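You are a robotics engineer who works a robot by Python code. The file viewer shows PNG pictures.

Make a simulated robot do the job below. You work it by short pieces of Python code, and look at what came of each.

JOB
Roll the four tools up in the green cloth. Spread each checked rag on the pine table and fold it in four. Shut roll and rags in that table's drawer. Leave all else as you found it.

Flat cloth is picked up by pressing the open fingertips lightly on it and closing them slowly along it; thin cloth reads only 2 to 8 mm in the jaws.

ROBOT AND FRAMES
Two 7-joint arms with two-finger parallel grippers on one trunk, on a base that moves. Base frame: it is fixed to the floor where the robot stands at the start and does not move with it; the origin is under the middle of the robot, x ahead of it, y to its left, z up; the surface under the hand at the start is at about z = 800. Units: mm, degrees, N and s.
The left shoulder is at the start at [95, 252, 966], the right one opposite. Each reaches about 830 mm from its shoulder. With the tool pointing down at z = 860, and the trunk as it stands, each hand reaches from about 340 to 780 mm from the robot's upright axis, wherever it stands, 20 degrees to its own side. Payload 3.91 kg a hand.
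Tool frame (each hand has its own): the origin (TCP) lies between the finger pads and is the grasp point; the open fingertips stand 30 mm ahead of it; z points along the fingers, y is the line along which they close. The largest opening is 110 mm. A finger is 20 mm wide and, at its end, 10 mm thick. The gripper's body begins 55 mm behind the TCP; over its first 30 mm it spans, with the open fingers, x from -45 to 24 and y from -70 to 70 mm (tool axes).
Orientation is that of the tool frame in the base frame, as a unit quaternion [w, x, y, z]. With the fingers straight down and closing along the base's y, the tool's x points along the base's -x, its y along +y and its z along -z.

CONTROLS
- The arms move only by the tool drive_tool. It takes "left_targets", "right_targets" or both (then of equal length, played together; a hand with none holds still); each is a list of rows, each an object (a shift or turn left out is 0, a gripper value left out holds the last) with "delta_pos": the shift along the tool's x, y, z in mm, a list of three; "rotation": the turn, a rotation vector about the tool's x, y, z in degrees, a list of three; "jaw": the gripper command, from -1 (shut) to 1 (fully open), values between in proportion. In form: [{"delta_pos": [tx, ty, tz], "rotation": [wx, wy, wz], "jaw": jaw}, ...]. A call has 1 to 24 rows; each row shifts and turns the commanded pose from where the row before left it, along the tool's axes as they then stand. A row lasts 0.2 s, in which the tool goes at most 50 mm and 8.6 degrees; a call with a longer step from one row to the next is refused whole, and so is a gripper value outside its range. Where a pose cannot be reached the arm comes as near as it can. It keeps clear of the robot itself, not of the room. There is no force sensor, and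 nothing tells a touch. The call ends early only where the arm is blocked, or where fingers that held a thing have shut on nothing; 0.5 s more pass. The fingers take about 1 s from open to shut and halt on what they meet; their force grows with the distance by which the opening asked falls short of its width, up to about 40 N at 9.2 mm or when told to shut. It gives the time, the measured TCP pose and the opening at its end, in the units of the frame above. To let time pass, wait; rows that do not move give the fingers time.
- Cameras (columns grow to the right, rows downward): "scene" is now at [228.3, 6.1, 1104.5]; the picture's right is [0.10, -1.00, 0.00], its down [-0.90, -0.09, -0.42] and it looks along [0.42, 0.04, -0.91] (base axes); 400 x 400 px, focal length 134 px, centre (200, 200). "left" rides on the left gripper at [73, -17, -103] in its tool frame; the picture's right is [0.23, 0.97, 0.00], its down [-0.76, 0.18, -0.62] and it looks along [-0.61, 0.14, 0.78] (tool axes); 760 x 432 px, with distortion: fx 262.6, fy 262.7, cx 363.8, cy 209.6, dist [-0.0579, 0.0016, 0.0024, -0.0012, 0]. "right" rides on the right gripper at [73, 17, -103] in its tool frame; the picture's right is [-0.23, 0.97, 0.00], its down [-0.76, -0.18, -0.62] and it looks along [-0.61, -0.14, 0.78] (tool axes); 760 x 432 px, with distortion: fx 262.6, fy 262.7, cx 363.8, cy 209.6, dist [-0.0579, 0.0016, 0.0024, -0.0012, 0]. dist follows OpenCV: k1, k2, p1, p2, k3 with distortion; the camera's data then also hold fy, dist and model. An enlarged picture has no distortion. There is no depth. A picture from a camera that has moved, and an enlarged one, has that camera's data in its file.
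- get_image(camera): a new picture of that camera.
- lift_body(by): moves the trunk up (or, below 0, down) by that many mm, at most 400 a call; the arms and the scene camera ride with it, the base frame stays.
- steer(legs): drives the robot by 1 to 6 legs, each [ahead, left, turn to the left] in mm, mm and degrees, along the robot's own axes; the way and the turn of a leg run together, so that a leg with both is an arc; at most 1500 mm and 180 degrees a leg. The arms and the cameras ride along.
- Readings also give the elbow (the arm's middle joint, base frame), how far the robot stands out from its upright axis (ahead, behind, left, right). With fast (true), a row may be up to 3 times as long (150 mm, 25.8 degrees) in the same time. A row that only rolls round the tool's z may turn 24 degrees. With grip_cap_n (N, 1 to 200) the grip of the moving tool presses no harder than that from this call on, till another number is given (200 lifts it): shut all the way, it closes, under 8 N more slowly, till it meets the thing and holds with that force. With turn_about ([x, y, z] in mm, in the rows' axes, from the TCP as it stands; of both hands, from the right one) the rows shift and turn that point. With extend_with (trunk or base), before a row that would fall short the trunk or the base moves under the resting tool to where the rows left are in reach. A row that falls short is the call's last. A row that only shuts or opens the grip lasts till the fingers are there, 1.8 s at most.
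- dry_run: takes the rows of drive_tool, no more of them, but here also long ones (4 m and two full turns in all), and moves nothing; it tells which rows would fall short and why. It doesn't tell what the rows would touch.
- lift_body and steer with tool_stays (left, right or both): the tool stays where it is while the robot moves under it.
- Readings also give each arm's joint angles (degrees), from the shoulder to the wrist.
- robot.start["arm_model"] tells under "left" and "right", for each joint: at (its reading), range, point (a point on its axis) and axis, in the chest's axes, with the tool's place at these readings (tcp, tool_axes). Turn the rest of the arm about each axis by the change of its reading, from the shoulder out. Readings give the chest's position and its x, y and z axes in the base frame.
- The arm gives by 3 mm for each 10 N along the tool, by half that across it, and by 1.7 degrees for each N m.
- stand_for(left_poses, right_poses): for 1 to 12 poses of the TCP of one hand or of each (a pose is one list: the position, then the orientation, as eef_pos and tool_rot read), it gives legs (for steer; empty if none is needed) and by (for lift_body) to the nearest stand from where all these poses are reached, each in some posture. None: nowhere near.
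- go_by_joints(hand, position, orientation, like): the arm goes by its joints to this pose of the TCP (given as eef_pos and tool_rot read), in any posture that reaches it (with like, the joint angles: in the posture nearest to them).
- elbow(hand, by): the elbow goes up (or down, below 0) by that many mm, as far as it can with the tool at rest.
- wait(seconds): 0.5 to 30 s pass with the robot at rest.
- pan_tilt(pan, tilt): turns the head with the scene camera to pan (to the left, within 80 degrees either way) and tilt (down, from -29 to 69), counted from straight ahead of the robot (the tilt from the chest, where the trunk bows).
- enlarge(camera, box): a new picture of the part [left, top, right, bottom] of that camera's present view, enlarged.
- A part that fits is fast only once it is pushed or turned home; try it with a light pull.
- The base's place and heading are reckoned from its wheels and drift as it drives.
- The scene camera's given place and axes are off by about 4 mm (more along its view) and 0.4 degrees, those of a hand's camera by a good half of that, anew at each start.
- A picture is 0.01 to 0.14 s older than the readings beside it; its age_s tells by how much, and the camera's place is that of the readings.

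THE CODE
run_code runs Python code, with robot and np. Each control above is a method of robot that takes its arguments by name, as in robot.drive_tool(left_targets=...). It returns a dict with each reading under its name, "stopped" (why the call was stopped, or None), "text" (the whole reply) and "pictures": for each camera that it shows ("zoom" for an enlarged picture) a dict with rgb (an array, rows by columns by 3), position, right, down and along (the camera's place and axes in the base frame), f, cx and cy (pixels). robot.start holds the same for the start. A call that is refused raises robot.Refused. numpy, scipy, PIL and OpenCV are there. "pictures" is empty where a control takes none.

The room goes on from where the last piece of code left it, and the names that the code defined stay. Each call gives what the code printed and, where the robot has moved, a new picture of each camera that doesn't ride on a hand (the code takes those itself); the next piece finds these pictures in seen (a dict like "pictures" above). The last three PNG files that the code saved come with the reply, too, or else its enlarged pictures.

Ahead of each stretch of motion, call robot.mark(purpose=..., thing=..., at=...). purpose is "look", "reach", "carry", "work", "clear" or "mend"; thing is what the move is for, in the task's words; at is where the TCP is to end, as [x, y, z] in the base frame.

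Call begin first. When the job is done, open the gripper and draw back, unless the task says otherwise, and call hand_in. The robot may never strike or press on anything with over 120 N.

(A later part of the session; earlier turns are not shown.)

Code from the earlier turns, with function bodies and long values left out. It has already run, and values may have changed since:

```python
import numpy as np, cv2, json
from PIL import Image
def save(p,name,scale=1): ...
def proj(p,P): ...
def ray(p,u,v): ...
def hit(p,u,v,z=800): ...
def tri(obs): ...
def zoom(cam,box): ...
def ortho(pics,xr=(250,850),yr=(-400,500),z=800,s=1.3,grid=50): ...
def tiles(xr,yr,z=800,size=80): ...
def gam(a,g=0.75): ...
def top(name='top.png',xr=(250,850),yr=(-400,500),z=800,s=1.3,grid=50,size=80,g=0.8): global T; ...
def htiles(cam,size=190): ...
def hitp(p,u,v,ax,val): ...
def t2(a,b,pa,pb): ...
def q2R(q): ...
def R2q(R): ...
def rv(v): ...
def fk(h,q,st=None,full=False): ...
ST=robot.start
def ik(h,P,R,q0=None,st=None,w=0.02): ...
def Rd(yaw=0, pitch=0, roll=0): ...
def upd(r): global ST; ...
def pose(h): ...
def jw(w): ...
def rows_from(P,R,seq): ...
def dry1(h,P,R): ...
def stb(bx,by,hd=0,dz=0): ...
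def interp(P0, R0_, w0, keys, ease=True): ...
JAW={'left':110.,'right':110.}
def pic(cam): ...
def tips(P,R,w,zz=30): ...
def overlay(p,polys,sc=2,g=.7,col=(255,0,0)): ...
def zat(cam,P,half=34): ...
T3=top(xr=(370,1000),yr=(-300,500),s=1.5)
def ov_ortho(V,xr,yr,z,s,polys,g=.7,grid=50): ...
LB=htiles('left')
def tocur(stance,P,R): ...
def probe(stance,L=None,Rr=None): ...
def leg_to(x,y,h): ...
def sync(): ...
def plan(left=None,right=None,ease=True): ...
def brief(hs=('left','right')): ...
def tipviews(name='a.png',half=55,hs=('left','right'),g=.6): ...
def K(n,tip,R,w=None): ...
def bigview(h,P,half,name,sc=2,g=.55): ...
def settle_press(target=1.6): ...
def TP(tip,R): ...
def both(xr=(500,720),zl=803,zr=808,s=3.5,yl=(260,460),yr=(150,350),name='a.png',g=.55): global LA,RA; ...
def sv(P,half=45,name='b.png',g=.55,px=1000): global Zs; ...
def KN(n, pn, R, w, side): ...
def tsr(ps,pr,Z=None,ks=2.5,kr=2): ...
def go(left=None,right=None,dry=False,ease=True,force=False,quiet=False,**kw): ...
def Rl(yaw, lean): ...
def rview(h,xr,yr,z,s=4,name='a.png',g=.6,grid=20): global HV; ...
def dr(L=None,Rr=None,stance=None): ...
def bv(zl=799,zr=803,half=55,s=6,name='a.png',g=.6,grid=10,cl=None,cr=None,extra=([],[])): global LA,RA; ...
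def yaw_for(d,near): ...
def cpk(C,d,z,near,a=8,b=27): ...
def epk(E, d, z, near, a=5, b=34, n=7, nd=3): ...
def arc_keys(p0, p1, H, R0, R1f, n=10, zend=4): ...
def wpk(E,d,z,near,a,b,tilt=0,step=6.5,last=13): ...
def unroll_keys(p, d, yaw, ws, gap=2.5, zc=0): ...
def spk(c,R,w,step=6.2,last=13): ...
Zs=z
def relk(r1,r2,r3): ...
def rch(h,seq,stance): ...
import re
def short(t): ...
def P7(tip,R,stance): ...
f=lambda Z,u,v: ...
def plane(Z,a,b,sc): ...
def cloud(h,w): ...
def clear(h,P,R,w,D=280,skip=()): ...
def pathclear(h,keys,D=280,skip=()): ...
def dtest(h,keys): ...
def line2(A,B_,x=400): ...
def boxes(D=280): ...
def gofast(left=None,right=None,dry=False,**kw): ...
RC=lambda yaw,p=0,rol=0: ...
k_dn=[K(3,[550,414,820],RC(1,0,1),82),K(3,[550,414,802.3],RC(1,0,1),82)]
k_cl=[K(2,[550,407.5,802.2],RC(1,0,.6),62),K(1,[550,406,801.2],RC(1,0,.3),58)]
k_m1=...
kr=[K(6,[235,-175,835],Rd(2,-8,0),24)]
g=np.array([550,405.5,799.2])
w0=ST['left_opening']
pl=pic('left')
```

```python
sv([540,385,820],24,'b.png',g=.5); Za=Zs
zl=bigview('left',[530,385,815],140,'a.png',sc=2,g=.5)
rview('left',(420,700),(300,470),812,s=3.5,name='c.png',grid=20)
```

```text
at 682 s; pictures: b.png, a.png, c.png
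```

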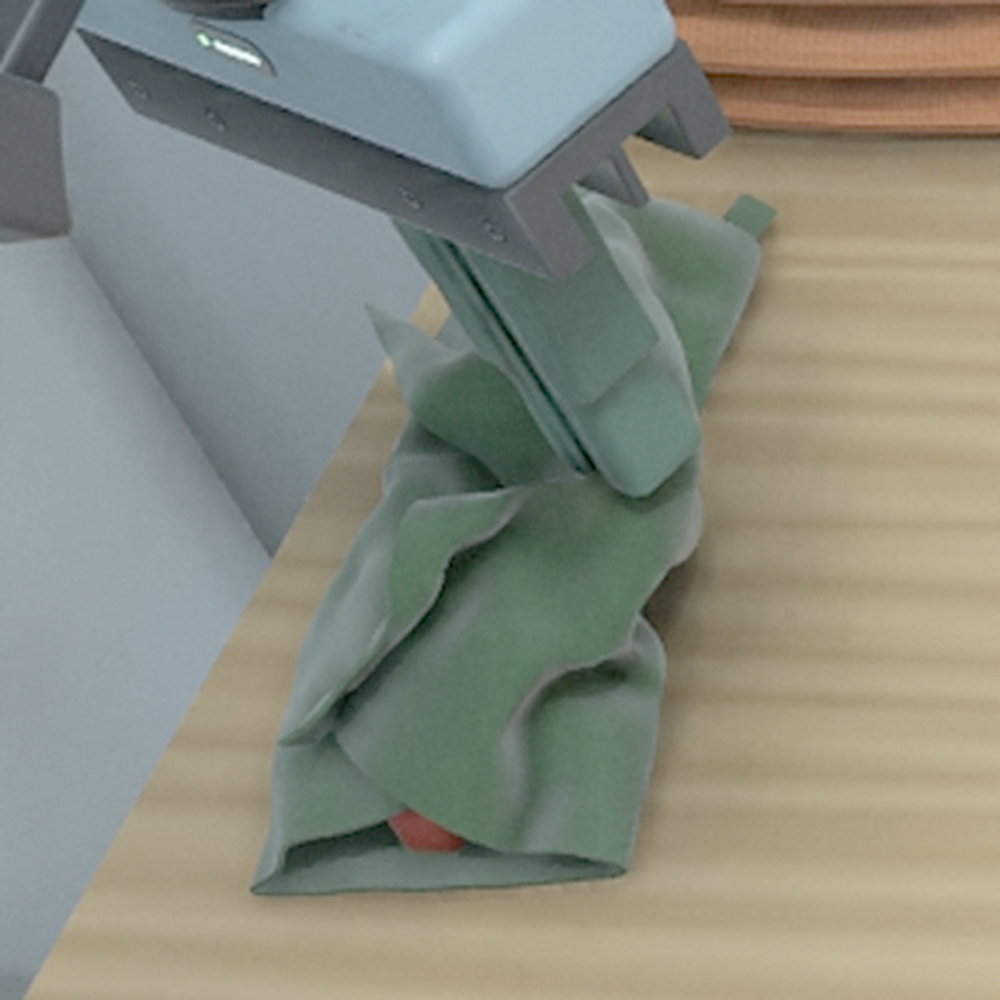

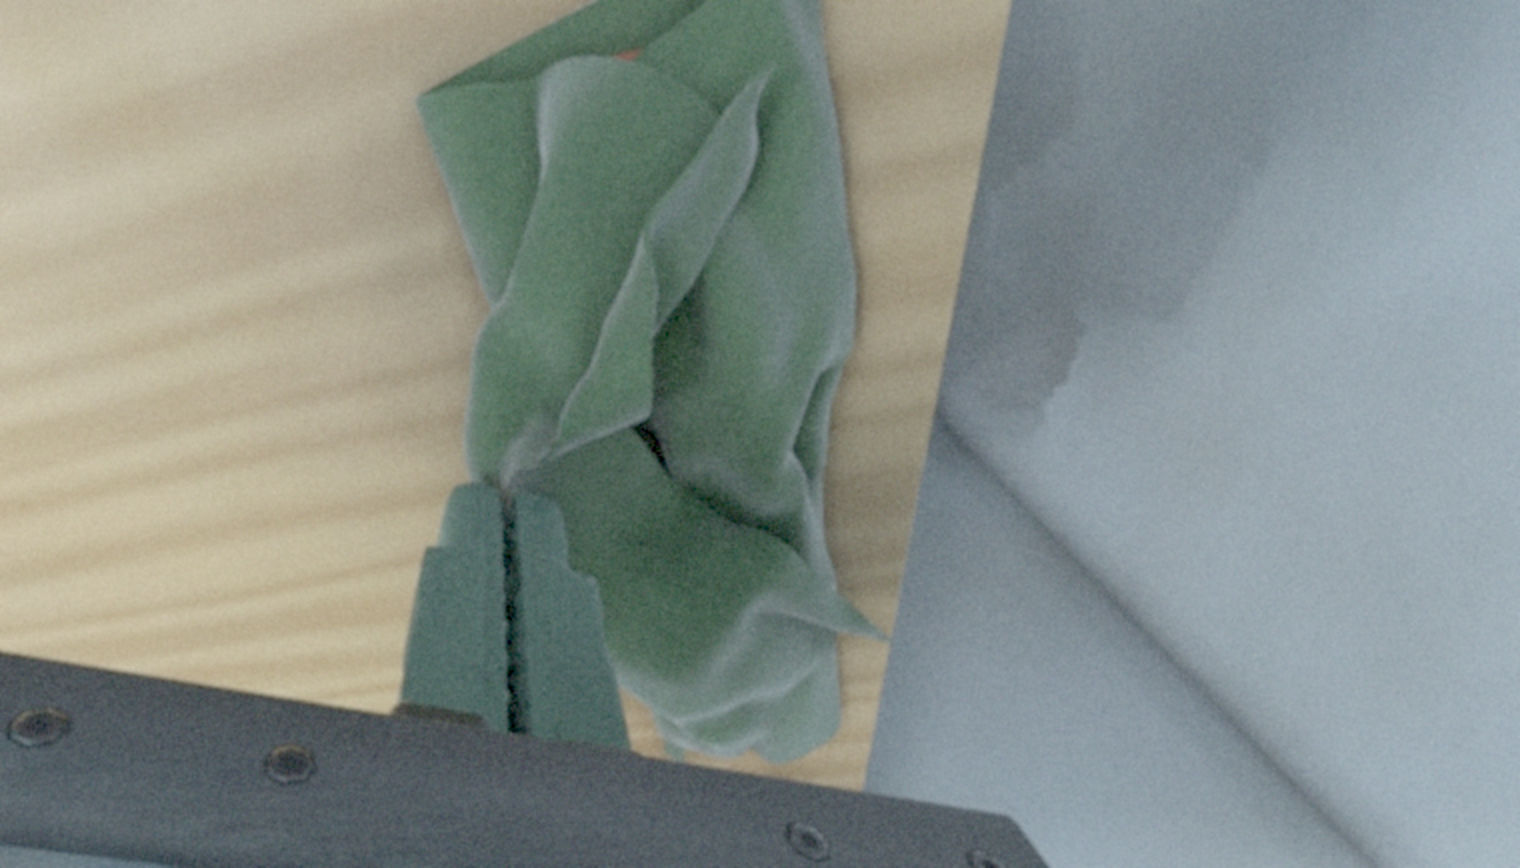

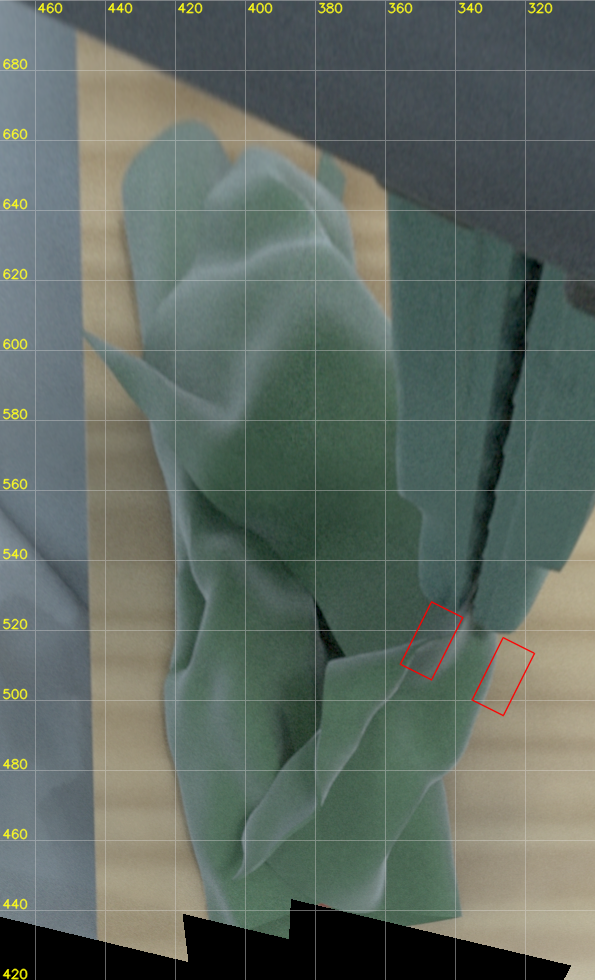

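```python
import linecache
ks=sorted([k for k in linecache.cache if re.fullmatch(r'code\d+',k)],key=lambda k:int(k[4:]))
print(len(ks),ks[:3],ks[-3:])
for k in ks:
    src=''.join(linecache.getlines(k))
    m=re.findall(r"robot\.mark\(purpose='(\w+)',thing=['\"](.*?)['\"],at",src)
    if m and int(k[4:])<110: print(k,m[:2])
```

```text
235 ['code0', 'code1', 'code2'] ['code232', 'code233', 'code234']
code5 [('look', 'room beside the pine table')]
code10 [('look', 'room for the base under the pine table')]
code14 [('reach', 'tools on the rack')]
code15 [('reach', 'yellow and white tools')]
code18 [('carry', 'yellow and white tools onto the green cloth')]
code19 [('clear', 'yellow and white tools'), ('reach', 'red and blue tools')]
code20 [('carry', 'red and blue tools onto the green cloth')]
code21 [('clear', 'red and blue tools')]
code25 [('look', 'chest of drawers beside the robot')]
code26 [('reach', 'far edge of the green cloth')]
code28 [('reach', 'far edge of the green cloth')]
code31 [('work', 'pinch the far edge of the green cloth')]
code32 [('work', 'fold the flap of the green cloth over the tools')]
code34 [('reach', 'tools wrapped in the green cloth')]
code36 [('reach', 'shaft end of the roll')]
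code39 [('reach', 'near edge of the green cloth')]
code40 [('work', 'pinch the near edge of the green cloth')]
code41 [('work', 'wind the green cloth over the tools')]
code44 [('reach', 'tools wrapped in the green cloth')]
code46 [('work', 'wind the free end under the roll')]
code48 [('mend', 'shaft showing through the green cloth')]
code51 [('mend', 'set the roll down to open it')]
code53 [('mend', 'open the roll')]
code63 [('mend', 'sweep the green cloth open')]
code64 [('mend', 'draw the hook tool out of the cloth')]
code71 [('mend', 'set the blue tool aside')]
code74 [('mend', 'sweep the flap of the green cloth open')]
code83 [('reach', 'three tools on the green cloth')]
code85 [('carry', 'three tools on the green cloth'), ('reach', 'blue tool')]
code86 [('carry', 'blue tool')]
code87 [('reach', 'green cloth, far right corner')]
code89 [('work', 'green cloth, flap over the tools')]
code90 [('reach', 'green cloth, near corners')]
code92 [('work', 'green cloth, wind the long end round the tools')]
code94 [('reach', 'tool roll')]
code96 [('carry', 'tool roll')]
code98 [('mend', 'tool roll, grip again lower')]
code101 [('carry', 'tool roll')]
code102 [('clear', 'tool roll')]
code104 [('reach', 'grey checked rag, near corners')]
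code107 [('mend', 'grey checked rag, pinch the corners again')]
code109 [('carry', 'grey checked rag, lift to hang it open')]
at 682 s; pictures: none, as the robot has not moved
```

```python
cand=[]
for k,v in list(globals().items()):
    if isinstance(v,dict) and 'rgb' in v: cand.append((k,v['rgb'].shape,np.round(v['position']).tolist()))
    elif isinstance(v,(list,tuple)) and len(v) and isinstance(v[0],dict) and 'rgb' in v[0]: cand.append((k,len(v),np.round(v[0]['position']).tolist()))
for c in cand: print(c)
import os; print(sorted(os.listdir('.'))[:60])
```

```text
('l', (432, 760, 3), [465.0, 246.0, 982.0])
('rr', (432, 760, 3), [480.0, -244.0, 976.0])
('T', 10, [295.0, -32.0, 1121.0])
('T0', 18, [228.0, 6.0, 1104.0])
('TR', 15, [480.0, -244.0, 976.0])
('TL', 15, [491.0, 369.0, 1032.0])
('S0', (400, 400, 3), [228.0, 6.0, 1104.0])
('Ztools0', (400, 400, 3), [228.0, 6.0, 1104.0])
('Zdrawer0', (400, 400, 3), [228.0, 6.0, 1104.0])
('S1', (400, 400, 3), [220.0, 63.0, 1130.0])
('TS1', 9, [220.0, 63.0, 1130.0])
('Ztools1', (400, 400, 3), [220.0, 63.0, 1130.0])
('Zdrawer1', (400, 400, 3), [220.0, 63.0, 1130.0])
('Zleft1', (400, 400, 3), [220.0, 63.0, 1130.0])
('T1', 14, [220.0, 63.0, 1130.0])
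('Zr', (434, 760, 3), [480.0, -244.0, 976.0])
('rp', (432, 760, 3), [464.0, -344.0, 1032.0])
('lp', (432, 760, 3), [491.0, 369.0, 1032.0])
('TR2', 15, [464.0, -344.0, 1032.0])
('TL2', 15, [491.0, 369.0, 1032.0])
('T2', 14, [219.0, 63.0, 1133.0])
('V', 15, [464.0, -344.0, 1032.0])
('pl', (432, 760, 3), [428.0, 360.0, 977.0])
('best', (400, 400, 3), [228.0, 6.0, 1104.0])
('T3', 18, [354.0, 42.0, 1119.0])
('S3', (400, 400, 3), [354.0, 42.0, 1119.0])
('LA', 15, [548.0, 76.0, 978.0])
('LB', 15, [715.0, 213.0, 980.0])
('rp2', (432, 760, 3), [579.0, -315.0, 1032.0])
('z2', (434, 760, 3), [579.0, -315.0, 1032.0])
('TR3', 15, [579.0, -315.0, 1032.0])
('S4', (400, 400, 3), [298.0, 117.0, 1148.0])
('TS4', 9, [298.0, 117.0, 1148.0])
('pr', (432, 760, 3), [347.0, -232.0, 1018.0])
('T4', 8, [297.0, 164.0, 1124.0])
('RA', 15, [518.0, -294.0, 981.0])
('ZL', (400, 400, 3), [56.0, 32.0, 1243.0])
('ZR', (400, 400, 3), [56.0, 32.0, 1243.0])
('Zs', (400, 400, 3), [56.0, 32.0, 1243.0])
('zl', (434, 760, 3), [428.0, 360.0, 977.0])
('zr', (434, 760, 3), [266.0, -92.0, 903.0])
('HV', 15, [428.0, 360.0, 977.0])
('p', (432, 760, 3), [274.0, -135.0, 745.0])
('Zb', (400, 400, 3), [56.0, 32.0, 1243.0])
('Zh', (400, 400, 3), [295.0, -32.0, 1121.0])
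('Zh2', (400, 400, 3), [261.0, -32.0, 1243.0])
('Zh3', (400, 400, 3), [56.0, 32.0, 1243.0])
('Zw', (400, 400, 3), [56.0, 32.0, 1243.0])
('Zd', (400, 400, 3), [56.0, 32.0, 1243.0])
('Zd2', (400, 400, 3), [56.0, 32.0, 1244.0])
('Zd3', (400, 400, 3), [-2.0, 30.0, 1376.0])
('Zd4', (400, 400, 3), [56.0, 32.0, 1243.0])
('LJ', 4, [56.0, 32.0, 1243.0])
('RJ', 4, [56.0, 32.0, 1243.0])
('RT', 4, [56.0, 32.0, 1243.0])
('LT', 4, [56.0, 32.0, 1243.0])
('RTi', 4, [56.0, 32.0, 1243.0])
('Zp', (400, 400, 3), [56.0, 32.0, 1243.0])
('Zg', (400, 400, 3), [56.0, 32.0, 1243.0])
('Z0', (400, 400, 3), [56.0, 32.0, 1244.0])
('Za', (400, 400, 3), [56.0, 32.0, 1243.0])
['.link', '.mark', '.new', '.shown', 'a.png', 'a0.png', 'b.png', 'c.png', 'd.png', 'drawer.png', 'l.png', 'l0.png', 'now.json', 'pics', 'printed.txt', 'r.png', 'r0.png', 'tools.png', 'top.png', 'z.png']
at 682 s; pictures: none, as the robot has not moved
```

```python
Image.fromarray(gam(ortho(T3,(420,900),(0,470),803,2.2,20),.7)).save('a.png')
Image.fromarray(gam(ortho(LB,(680,900),(0,240),820,4.4,10),.7)).save('b.png')
Image.fromarray(gam(ortho(T3,(690,900),(0,240),820,4.4,10),.7)).save('c.png')
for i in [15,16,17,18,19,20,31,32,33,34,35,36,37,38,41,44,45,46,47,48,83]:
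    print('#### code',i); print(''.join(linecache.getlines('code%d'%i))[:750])
```

```text
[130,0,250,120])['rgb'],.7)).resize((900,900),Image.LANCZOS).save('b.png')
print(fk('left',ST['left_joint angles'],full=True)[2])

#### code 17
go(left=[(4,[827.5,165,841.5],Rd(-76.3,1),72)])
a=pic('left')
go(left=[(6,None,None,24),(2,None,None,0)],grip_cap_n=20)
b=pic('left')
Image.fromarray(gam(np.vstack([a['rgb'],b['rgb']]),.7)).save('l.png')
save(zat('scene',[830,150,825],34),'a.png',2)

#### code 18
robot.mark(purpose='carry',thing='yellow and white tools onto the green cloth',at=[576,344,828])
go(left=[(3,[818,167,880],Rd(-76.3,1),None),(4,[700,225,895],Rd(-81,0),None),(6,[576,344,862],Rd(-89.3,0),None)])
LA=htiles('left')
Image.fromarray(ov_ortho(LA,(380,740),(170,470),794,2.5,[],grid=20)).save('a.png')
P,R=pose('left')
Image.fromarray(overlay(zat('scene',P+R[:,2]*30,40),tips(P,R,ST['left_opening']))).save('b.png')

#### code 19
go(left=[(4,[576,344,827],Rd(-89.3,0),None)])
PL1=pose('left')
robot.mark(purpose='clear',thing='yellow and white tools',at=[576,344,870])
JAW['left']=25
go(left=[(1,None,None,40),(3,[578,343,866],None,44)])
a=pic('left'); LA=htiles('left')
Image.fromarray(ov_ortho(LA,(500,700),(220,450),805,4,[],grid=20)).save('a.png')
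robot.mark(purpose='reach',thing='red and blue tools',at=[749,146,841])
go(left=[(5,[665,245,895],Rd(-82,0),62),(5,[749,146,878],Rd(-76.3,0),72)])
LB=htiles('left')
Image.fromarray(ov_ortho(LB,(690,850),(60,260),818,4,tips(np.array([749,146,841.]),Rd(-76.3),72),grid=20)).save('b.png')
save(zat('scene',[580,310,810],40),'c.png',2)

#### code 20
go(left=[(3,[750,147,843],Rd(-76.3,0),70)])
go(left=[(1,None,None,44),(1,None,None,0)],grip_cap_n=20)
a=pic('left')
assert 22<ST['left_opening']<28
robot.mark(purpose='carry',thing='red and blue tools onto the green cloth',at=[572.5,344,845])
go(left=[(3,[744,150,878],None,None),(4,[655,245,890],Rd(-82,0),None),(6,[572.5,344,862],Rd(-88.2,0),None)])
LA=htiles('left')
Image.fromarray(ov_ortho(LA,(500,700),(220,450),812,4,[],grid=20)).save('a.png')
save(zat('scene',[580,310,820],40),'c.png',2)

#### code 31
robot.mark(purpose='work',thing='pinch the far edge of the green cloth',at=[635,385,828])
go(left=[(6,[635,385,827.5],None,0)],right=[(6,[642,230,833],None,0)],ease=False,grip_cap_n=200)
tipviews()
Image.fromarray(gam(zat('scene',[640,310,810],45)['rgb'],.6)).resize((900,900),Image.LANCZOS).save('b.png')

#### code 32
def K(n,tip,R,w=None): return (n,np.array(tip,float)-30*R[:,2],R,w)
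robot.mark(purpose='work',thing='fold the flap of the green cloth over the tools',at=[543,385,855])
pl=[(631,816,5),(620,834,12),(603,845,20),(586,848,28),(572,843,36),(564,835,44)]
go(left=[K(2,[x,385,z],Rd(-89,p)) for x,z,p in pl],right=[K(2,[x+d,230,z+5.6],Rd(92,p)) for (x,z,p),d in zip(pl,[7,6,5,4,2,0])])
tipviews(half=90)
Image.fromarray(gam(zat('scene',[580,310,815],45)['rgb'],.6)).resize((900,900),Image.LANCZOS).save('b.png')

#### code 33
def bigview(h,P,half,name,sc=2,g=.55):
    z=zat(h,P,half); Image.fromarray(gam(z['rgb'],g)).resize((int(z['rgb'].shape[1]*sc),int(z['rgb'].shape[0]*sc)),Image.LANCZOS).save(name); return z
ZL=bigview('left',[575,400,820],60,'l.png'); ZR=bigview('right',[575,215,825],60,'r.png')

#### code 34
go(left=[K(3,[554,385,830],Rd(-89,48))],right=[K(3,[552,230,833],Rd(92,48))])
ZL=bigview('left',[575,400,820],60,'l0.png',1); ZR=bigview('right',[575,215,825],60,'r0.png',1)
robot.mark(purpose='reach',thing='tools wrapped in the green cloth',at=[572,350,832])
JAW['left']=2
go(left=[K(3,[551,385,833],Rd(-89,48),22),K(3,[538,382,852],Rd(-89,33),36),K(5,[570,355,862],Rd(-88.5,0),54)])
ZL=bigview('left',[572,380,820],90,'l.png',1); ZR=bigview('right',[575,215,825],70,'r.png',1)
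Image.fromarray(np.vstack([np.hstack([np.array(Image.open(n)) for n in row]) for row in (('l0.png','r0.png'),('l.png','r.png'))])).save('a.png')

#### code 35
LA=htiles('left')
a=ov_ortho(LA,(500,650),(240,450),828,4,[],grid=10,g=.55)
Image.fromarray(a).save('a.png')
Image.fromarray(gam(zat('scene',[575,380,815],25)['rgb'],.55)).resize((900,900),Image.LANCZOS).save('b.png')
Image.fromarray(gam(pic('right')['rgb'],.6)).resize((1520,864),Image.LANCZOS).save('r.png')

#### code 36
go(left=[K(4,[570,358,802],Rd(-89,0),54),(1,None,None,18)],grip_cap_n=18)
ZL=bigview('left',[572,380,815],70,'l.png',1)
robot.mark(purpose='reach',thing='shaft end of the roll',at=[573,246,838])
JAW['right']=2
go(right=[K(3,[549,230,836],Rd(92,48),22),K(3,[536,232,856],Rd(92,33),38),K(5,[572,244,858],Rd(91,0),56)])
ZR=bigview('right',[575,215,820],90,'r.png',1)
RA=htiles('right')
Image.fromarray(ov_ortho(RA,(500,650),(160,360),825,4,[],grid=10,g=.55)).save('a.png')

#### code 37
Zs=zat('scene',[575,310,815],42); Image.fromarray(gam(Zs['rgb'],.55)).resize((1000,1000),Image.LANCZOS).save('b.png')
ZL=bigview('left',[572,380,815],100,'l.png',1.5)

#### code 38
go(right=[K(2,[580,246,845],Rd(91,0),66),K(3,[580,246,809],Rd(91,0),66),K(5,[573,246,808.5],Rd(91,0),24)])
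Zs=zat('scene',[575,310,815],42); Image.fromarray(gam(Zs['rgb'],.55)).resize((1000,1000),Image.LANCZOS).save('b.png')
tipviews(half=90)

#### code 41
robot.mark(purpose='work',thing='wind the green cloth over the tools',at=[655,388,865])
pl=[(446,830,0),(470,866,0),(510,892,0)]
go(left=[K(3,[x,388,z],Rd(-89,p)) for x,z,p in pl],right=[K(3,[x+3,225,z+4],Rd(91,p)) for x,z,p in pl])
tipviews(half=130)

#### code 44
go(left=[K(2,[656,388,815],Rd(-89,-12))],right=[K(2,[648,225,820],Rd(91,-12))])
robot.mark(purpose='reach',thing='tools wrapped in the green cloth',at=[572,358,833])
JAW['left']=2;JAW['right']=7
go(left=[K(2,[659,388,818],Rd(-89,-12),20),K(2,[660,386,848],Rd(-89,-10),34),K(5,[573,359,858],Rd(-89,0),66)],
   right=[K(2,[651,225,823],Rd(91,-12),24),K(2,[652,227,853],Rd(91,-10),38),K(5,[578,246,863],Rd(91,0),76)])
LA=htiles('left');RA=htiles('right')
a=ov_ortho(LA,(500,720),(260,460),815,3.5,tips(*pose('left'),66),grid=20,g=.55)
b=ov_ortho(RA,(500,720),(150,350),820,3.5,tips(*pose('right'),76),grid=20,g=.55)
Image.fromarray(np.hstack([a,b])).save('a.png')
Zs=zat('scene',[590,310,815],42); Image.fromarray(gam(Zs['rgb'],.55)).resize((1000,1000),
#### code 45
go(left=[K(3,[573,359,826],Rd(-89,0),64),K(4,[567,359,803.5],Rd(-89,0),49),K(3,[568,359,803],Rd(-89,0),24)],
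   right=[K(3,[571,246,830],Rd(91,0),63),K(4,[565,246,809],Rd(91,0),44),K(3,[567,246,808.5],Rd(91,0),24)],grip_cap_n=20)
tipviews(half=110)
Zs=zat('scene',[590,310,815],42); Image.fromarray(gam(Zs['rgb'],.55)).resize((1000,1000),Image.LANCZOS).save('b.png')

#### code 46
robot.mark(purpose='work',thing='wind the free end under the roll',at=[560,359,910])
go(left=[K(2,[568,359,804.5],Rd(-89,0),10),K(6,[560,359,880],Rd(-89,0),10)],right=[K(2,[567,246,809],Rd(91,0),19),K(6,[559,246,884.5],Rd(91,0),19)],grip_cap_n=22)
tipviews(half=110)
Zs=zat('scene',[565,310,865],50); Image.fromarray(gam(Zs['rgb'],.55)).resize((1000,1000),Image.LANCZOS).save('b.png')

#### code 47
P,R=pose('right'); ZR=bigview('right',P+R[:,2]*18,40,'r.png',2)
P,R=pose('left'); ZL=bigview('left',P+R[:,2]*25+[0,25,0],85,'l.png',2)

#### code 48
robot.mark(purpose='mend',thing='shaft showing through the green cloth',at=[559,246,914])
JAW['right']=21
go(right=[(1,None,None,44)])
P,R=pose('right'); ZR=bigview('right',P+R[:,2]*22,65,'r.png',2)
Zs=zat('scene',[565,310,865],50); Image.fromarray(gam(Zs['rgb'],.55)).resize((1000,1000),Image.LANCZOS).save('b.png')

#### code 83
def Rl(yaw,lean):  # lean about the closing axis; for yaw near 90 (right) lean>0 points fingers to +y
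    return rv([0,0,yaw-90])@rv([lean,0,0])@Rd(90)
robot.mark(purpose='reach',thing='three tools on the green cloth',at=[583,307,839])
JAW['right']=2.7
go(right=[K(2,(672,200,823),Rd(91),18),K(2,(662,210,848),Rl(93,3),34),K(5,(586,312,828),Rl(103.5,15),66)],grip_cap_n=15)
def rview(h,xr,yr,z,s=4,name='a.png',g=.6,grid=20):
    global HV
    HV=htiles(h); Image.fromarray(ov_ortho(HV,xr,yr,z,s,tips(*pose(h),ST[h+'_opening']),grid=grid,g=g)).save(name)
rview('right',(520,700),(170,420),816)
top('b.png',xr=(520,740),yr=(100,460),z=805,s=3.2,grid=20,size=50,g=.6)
at 682 s; pictures: a.png, b.png, c.png
```

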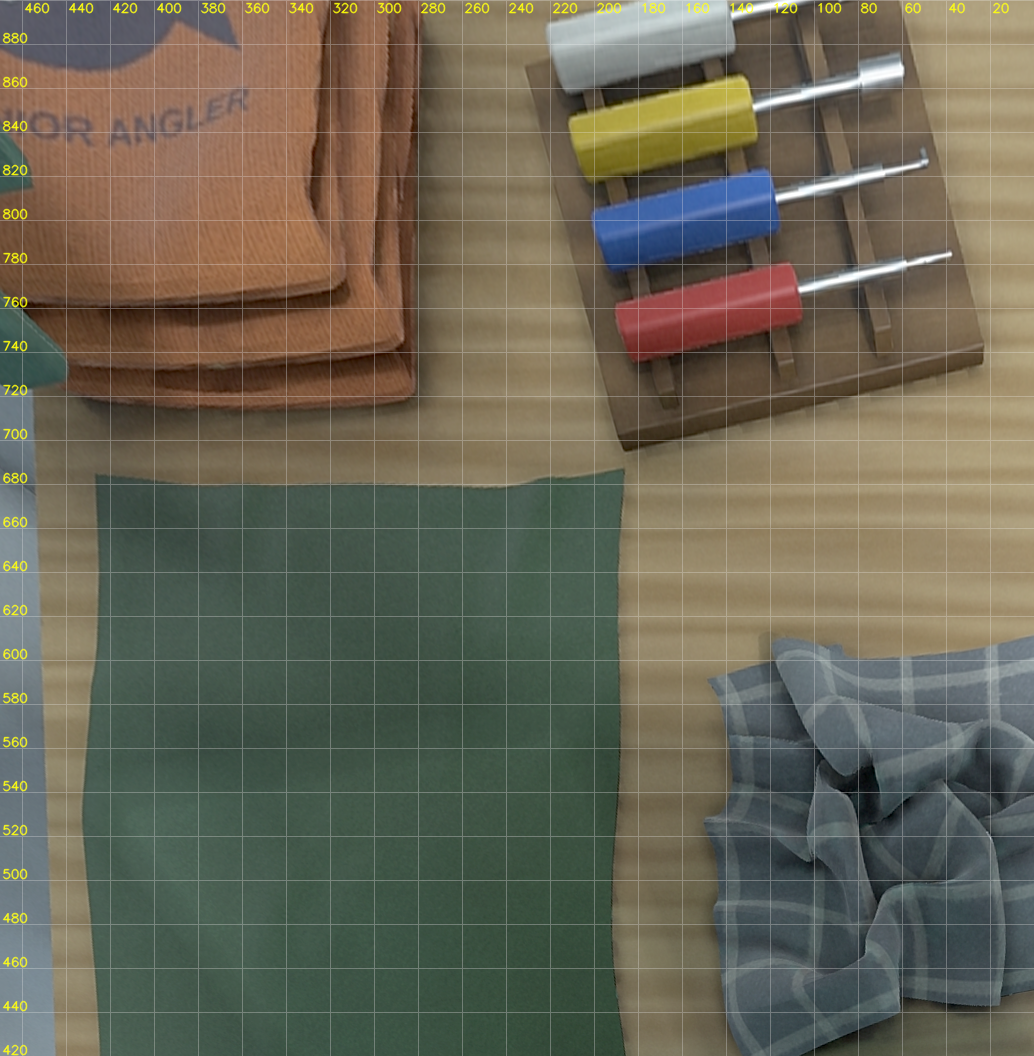

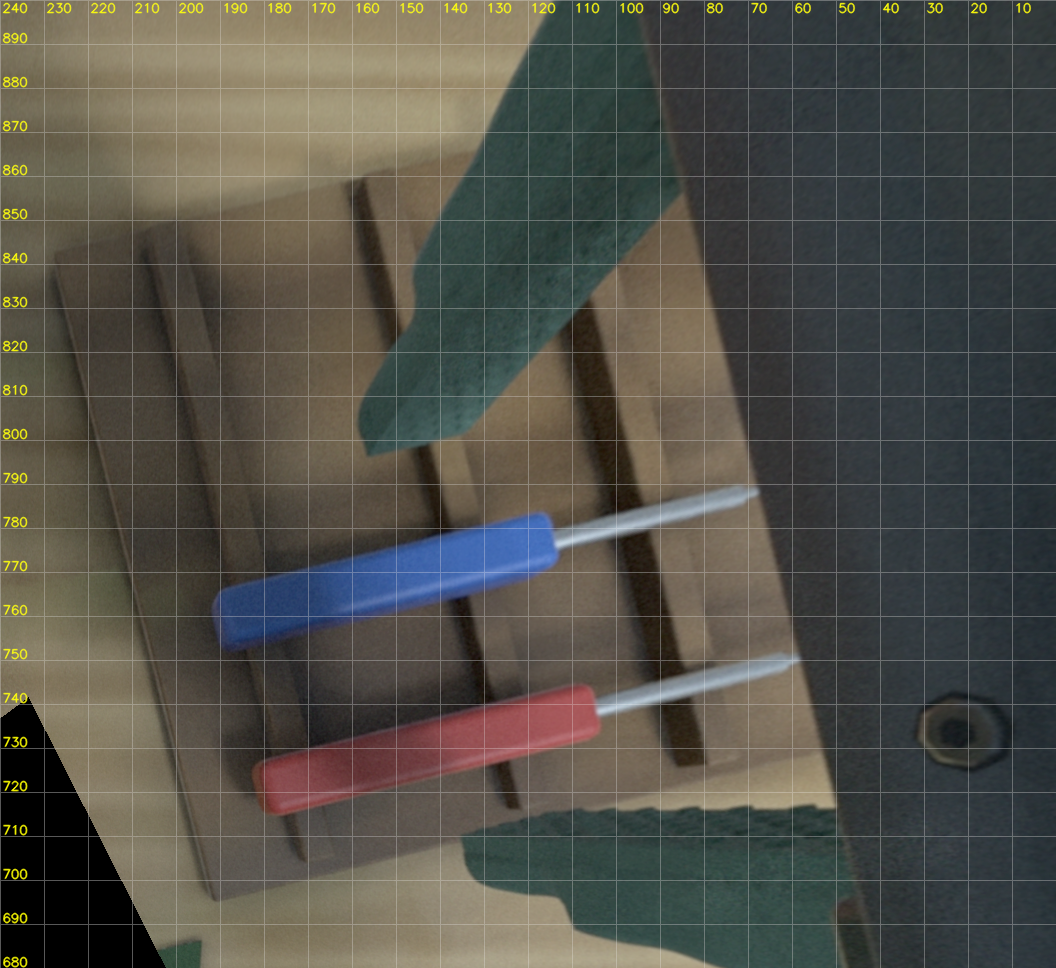

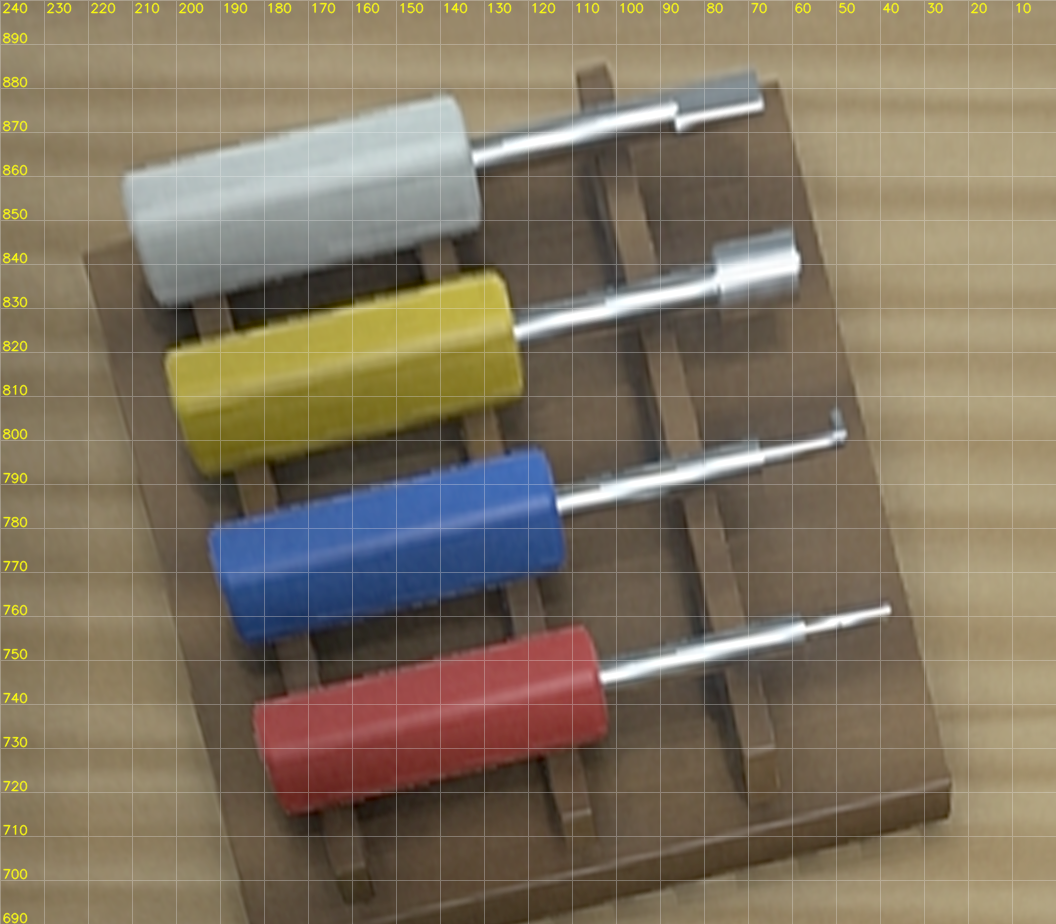

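```python
sync(); JAW['left']=0
robot.mark(purpose='mend',thing='the green tool roll (ready the second hand)',at=[305,-200,905])
go(right=[K(11,[295,-200,878],Rd(92,-18),30)])
pr=pic('right'); Image.fromarray(gam(pr['rgb'],.6)).resize((1520,864),Image.LANCZOS).save('a.png')
print(pr['position'],ST['left_opening'])
```

```text
right err [ 0.2 -0.2  0.6] rot err [-0.   0.1 -0.2]
  right [ 304.5 -200.2  907.1] z-ax [-0.31, 0.0, -0.95] y-ax [-0.95, -0.03, 0.31] open 30.3 q [114, 49, -80, 106, 103, -105, -30] elb [179, -447, 1057]
  t 685.0 base [-152.2, 24.9, 2.1] chest [-95.9, 26.2, 1092.2]
[ 322.2 -274.2 1008.7] 2.0
at 685 s; pictures: scene, a.png
```

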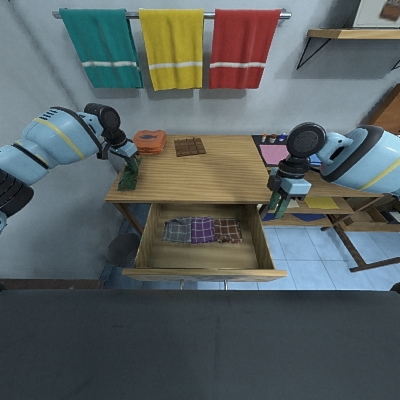

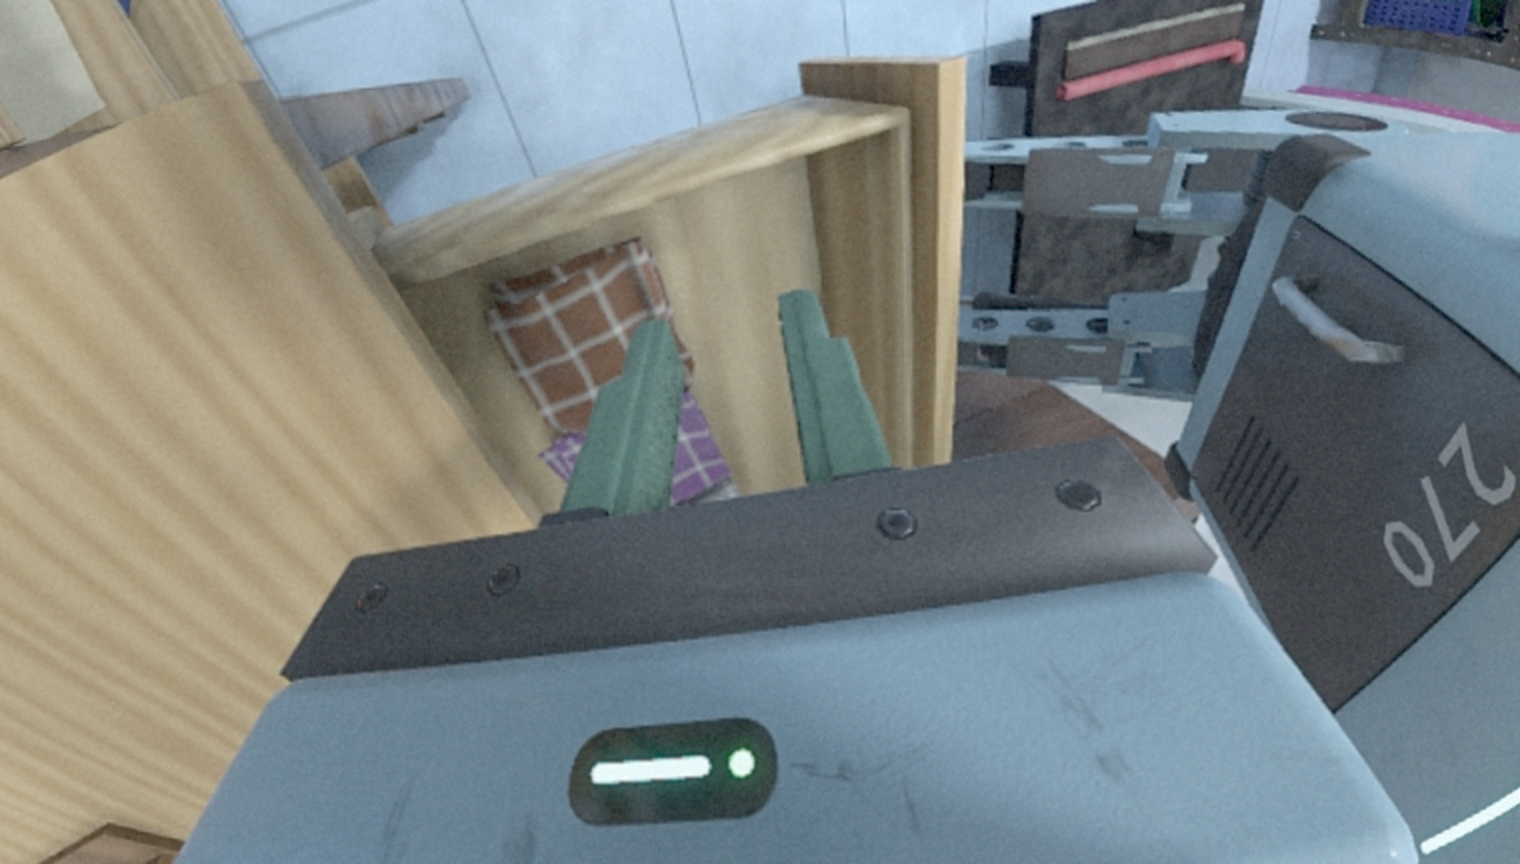

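```python
from scipy.optimize import least_squares
bx,by,bh=ST['robot x, y, heading']; MB=rv([0,0,bh])
def sym(a,b):
    F=lambda v: np.r_[proj(pr,MB@np.array([v[0],-v[1],v[2]])+[bx,by,0])-np.array(a)/2, proj(pr,MB@np.array([v[0],v[1],v[2]])+[bx,by,0])-np.array(b)/2]
    s=least_squares(F,[20,100,700]); return np.round(s.x),np.round(np.abs(s.fun).max(),1)
print('cover low outer',sym((1030,151),(1008,372)))
print('cover low inner',sym((1024,210),(1008,338)))
print('cover high outer',sym((1173,151),(1118,385)))
print('cover high inner',sym((1162,213),(1124,345)))
print('torso low corners',sym((1270,198),(1183,442)))
print('panel low corners',sym((1298,218),(1193,470)))
for uv in ((965,146),(965,200),(1030,151),(1150,116)):
    print(uv,[np.round(MB.T@(hitp(pr,uv[0]/2,uv[1]/2,1,by-d)-[bx,by,0])).tolist() for d in (70,130)])
```

```text
cover low outer (array([ 30., 138., 556.]), np.float64(0.1))
cover low inner (array([ 37.,  81., 560.]), np.float64(0.8))
cover high outer (array([-48., 134., 650.]), np.float64(0.8))
cover high inner (array([-46.,  77., 651.]), np.float64(1.2))
torso low corners (array([-16., 126., 758.]), np.float64(0.9))
panel low corners (array([  7., 127., 791.]), np.float64(0.3))
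(965, 146) [[-116.0, -66.0, 268.0], [35.0, -131.0, 462.0]]
(965, 200) [[40.0, -72.0, 470.0], [151.0, -136.0, 611.0]]
(1030, 151) [[-149.0, -65.0, 369.0], [11.0, -131.0, 536.0]]
(1150, 116) [[-391.0, -56.0, 358.0], [-168.0, -124.0, 528.0]]
at 685 s; pictures: none, as the robot has not moved
```

```python
robot.mark(purpose='mend',thing='the green tool roll (step in to reach it with both hands)',at=[509,338,881])
r=upd(robot.steer(legs=[leg_to(-12,30,1.7)],tool_stays='left')); sync()
print(r['stopped']); brief()
sv([550,385,820],36,'b.png',g=.5); Za=Zs
zl=bigview('left',[530,385,815],140,'a.png',sc=2,g=.5)
```

```text
None
  left [505.1 339.6 881.2] z-ax [0.09, -0.04, -1.0] y-ax [0.44, 0.9, -0.0] open 2.0 q [111, 55, -78, 104, 83, -89, 19] elb [253, 546, 1048]
  right [ 439.7 -196.8  906.7] z-ax [-0.31, 0.0, -0.95] y-ax [-0.95, -0.03, 0.31] open 30.3 q [114, 49, -79, 106, 103, -105, -30] elb [314, -443, 1056]
  t 688.6 base [-16.5, 30.7, 1.8] chest [40.6, 30.9, 1091.0]
at 689 s; pictures: scene, b.png, a.png
```

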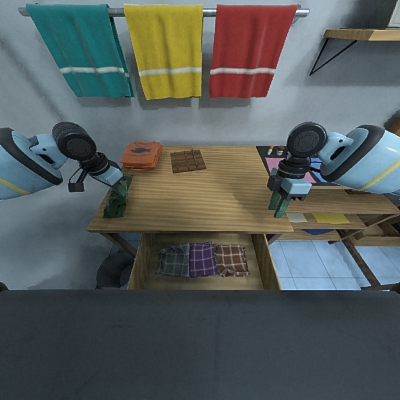

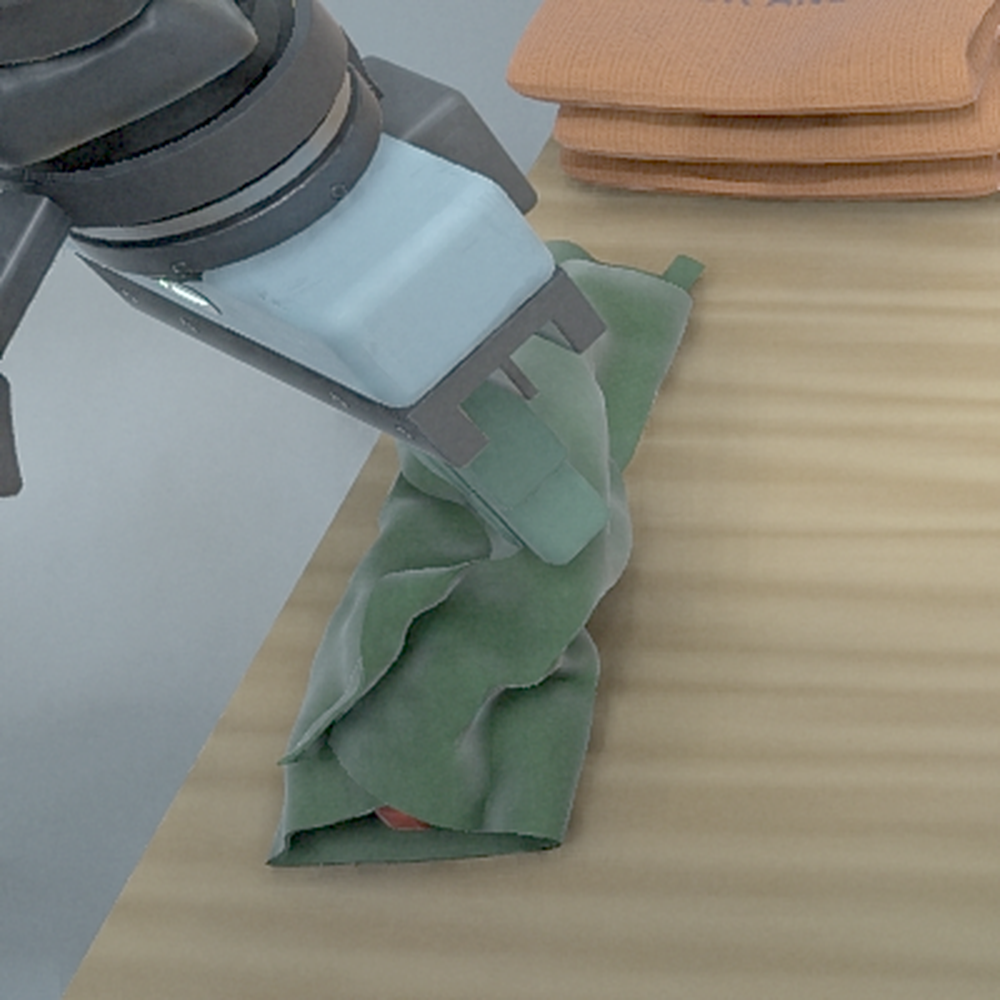

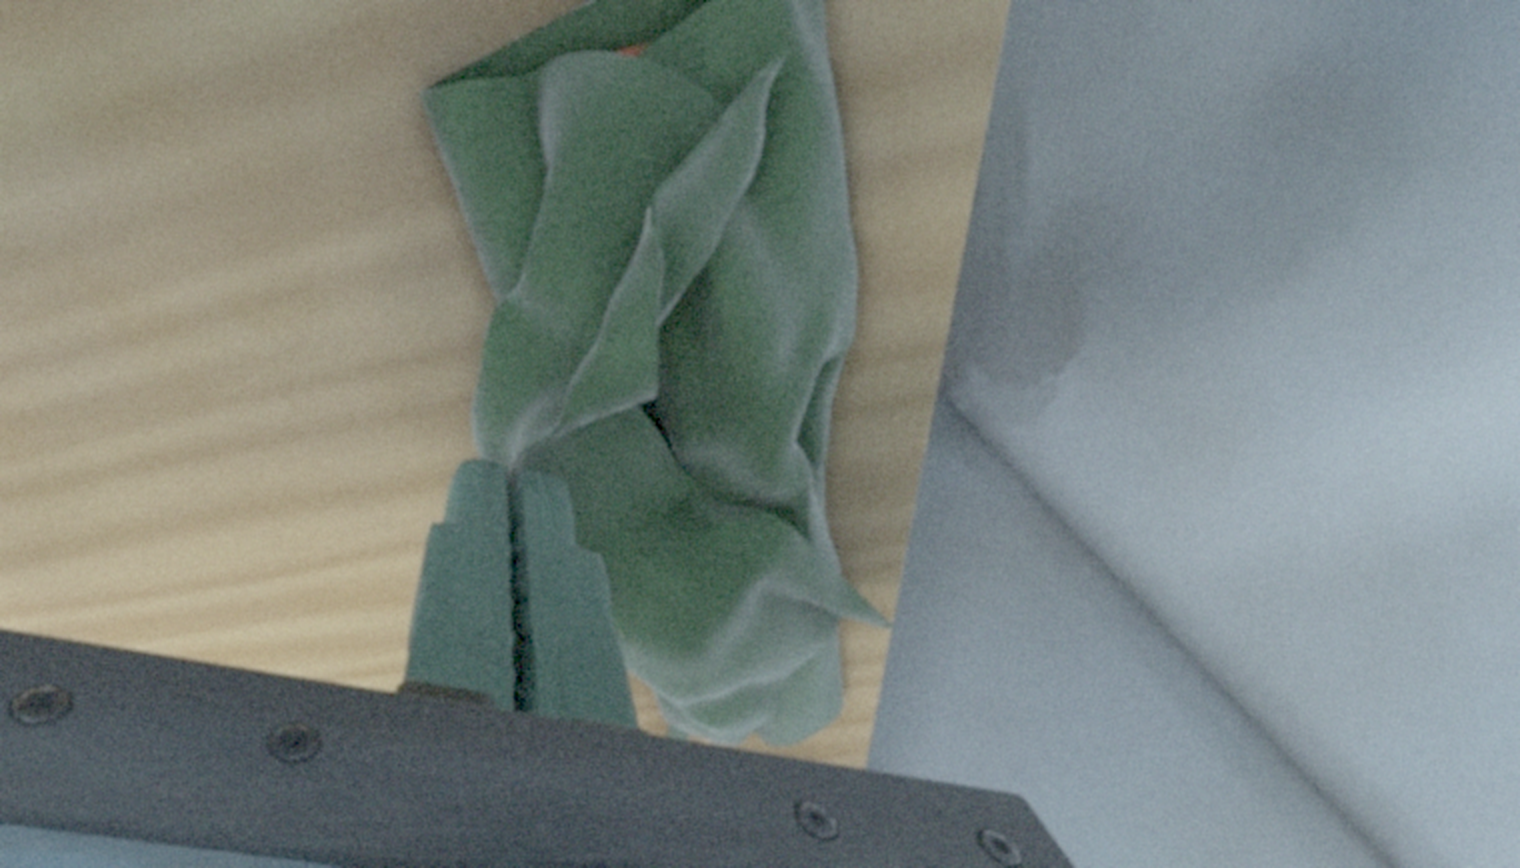

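```python
robot.mark(purpose='mend',thing='the green cloth (lay the flap back)',at=[543,425,880])
go(left=[K(3,[526,372,858],Rd(-12,3),0),K(4,[543,407,836],Rd(3,0,8),0)],quiet=True)
JAW['left']=2
R=Rd(3,0,8)
go(left=[K(1,[543,407,836],R,14),K(1,[543,410,838],R,26),K(3,[548,425,865],Rd(3),34)])
sv([550,400,815],32,'b.png',g=.5); Za=Zs
rview('left',(430,690),(330,490),812,s=4,name='c.png',grid=20,g=.5)
pl=pic('left'); Image.fromarray(gam(pl['rgb'],.5)).resize((1520,864),Image.LANCZOS).save('a.png')
```

```text
left err [-1.  -0.4  0.4] rot err [ 0.2 -0.2 -0.3]
  left err [-0.3  0.6  0.7] rot err [ 0.  0. -0.]
  left [547.7 425.6 895.7] z-ax [0.0, 0.0, -1.0] y-ax [-0.05, 1.0, 0.0] open 34.0 q [113, 53, -77, 83, 85, -96, 30] elb [262, 539, 1057]
  t 692.6 base [-16.7, 30.7, 1.8] chest [40.1, 31.0, 1091.1]
at 693 s; pictures: scene, b.png, c.png, a.png
```

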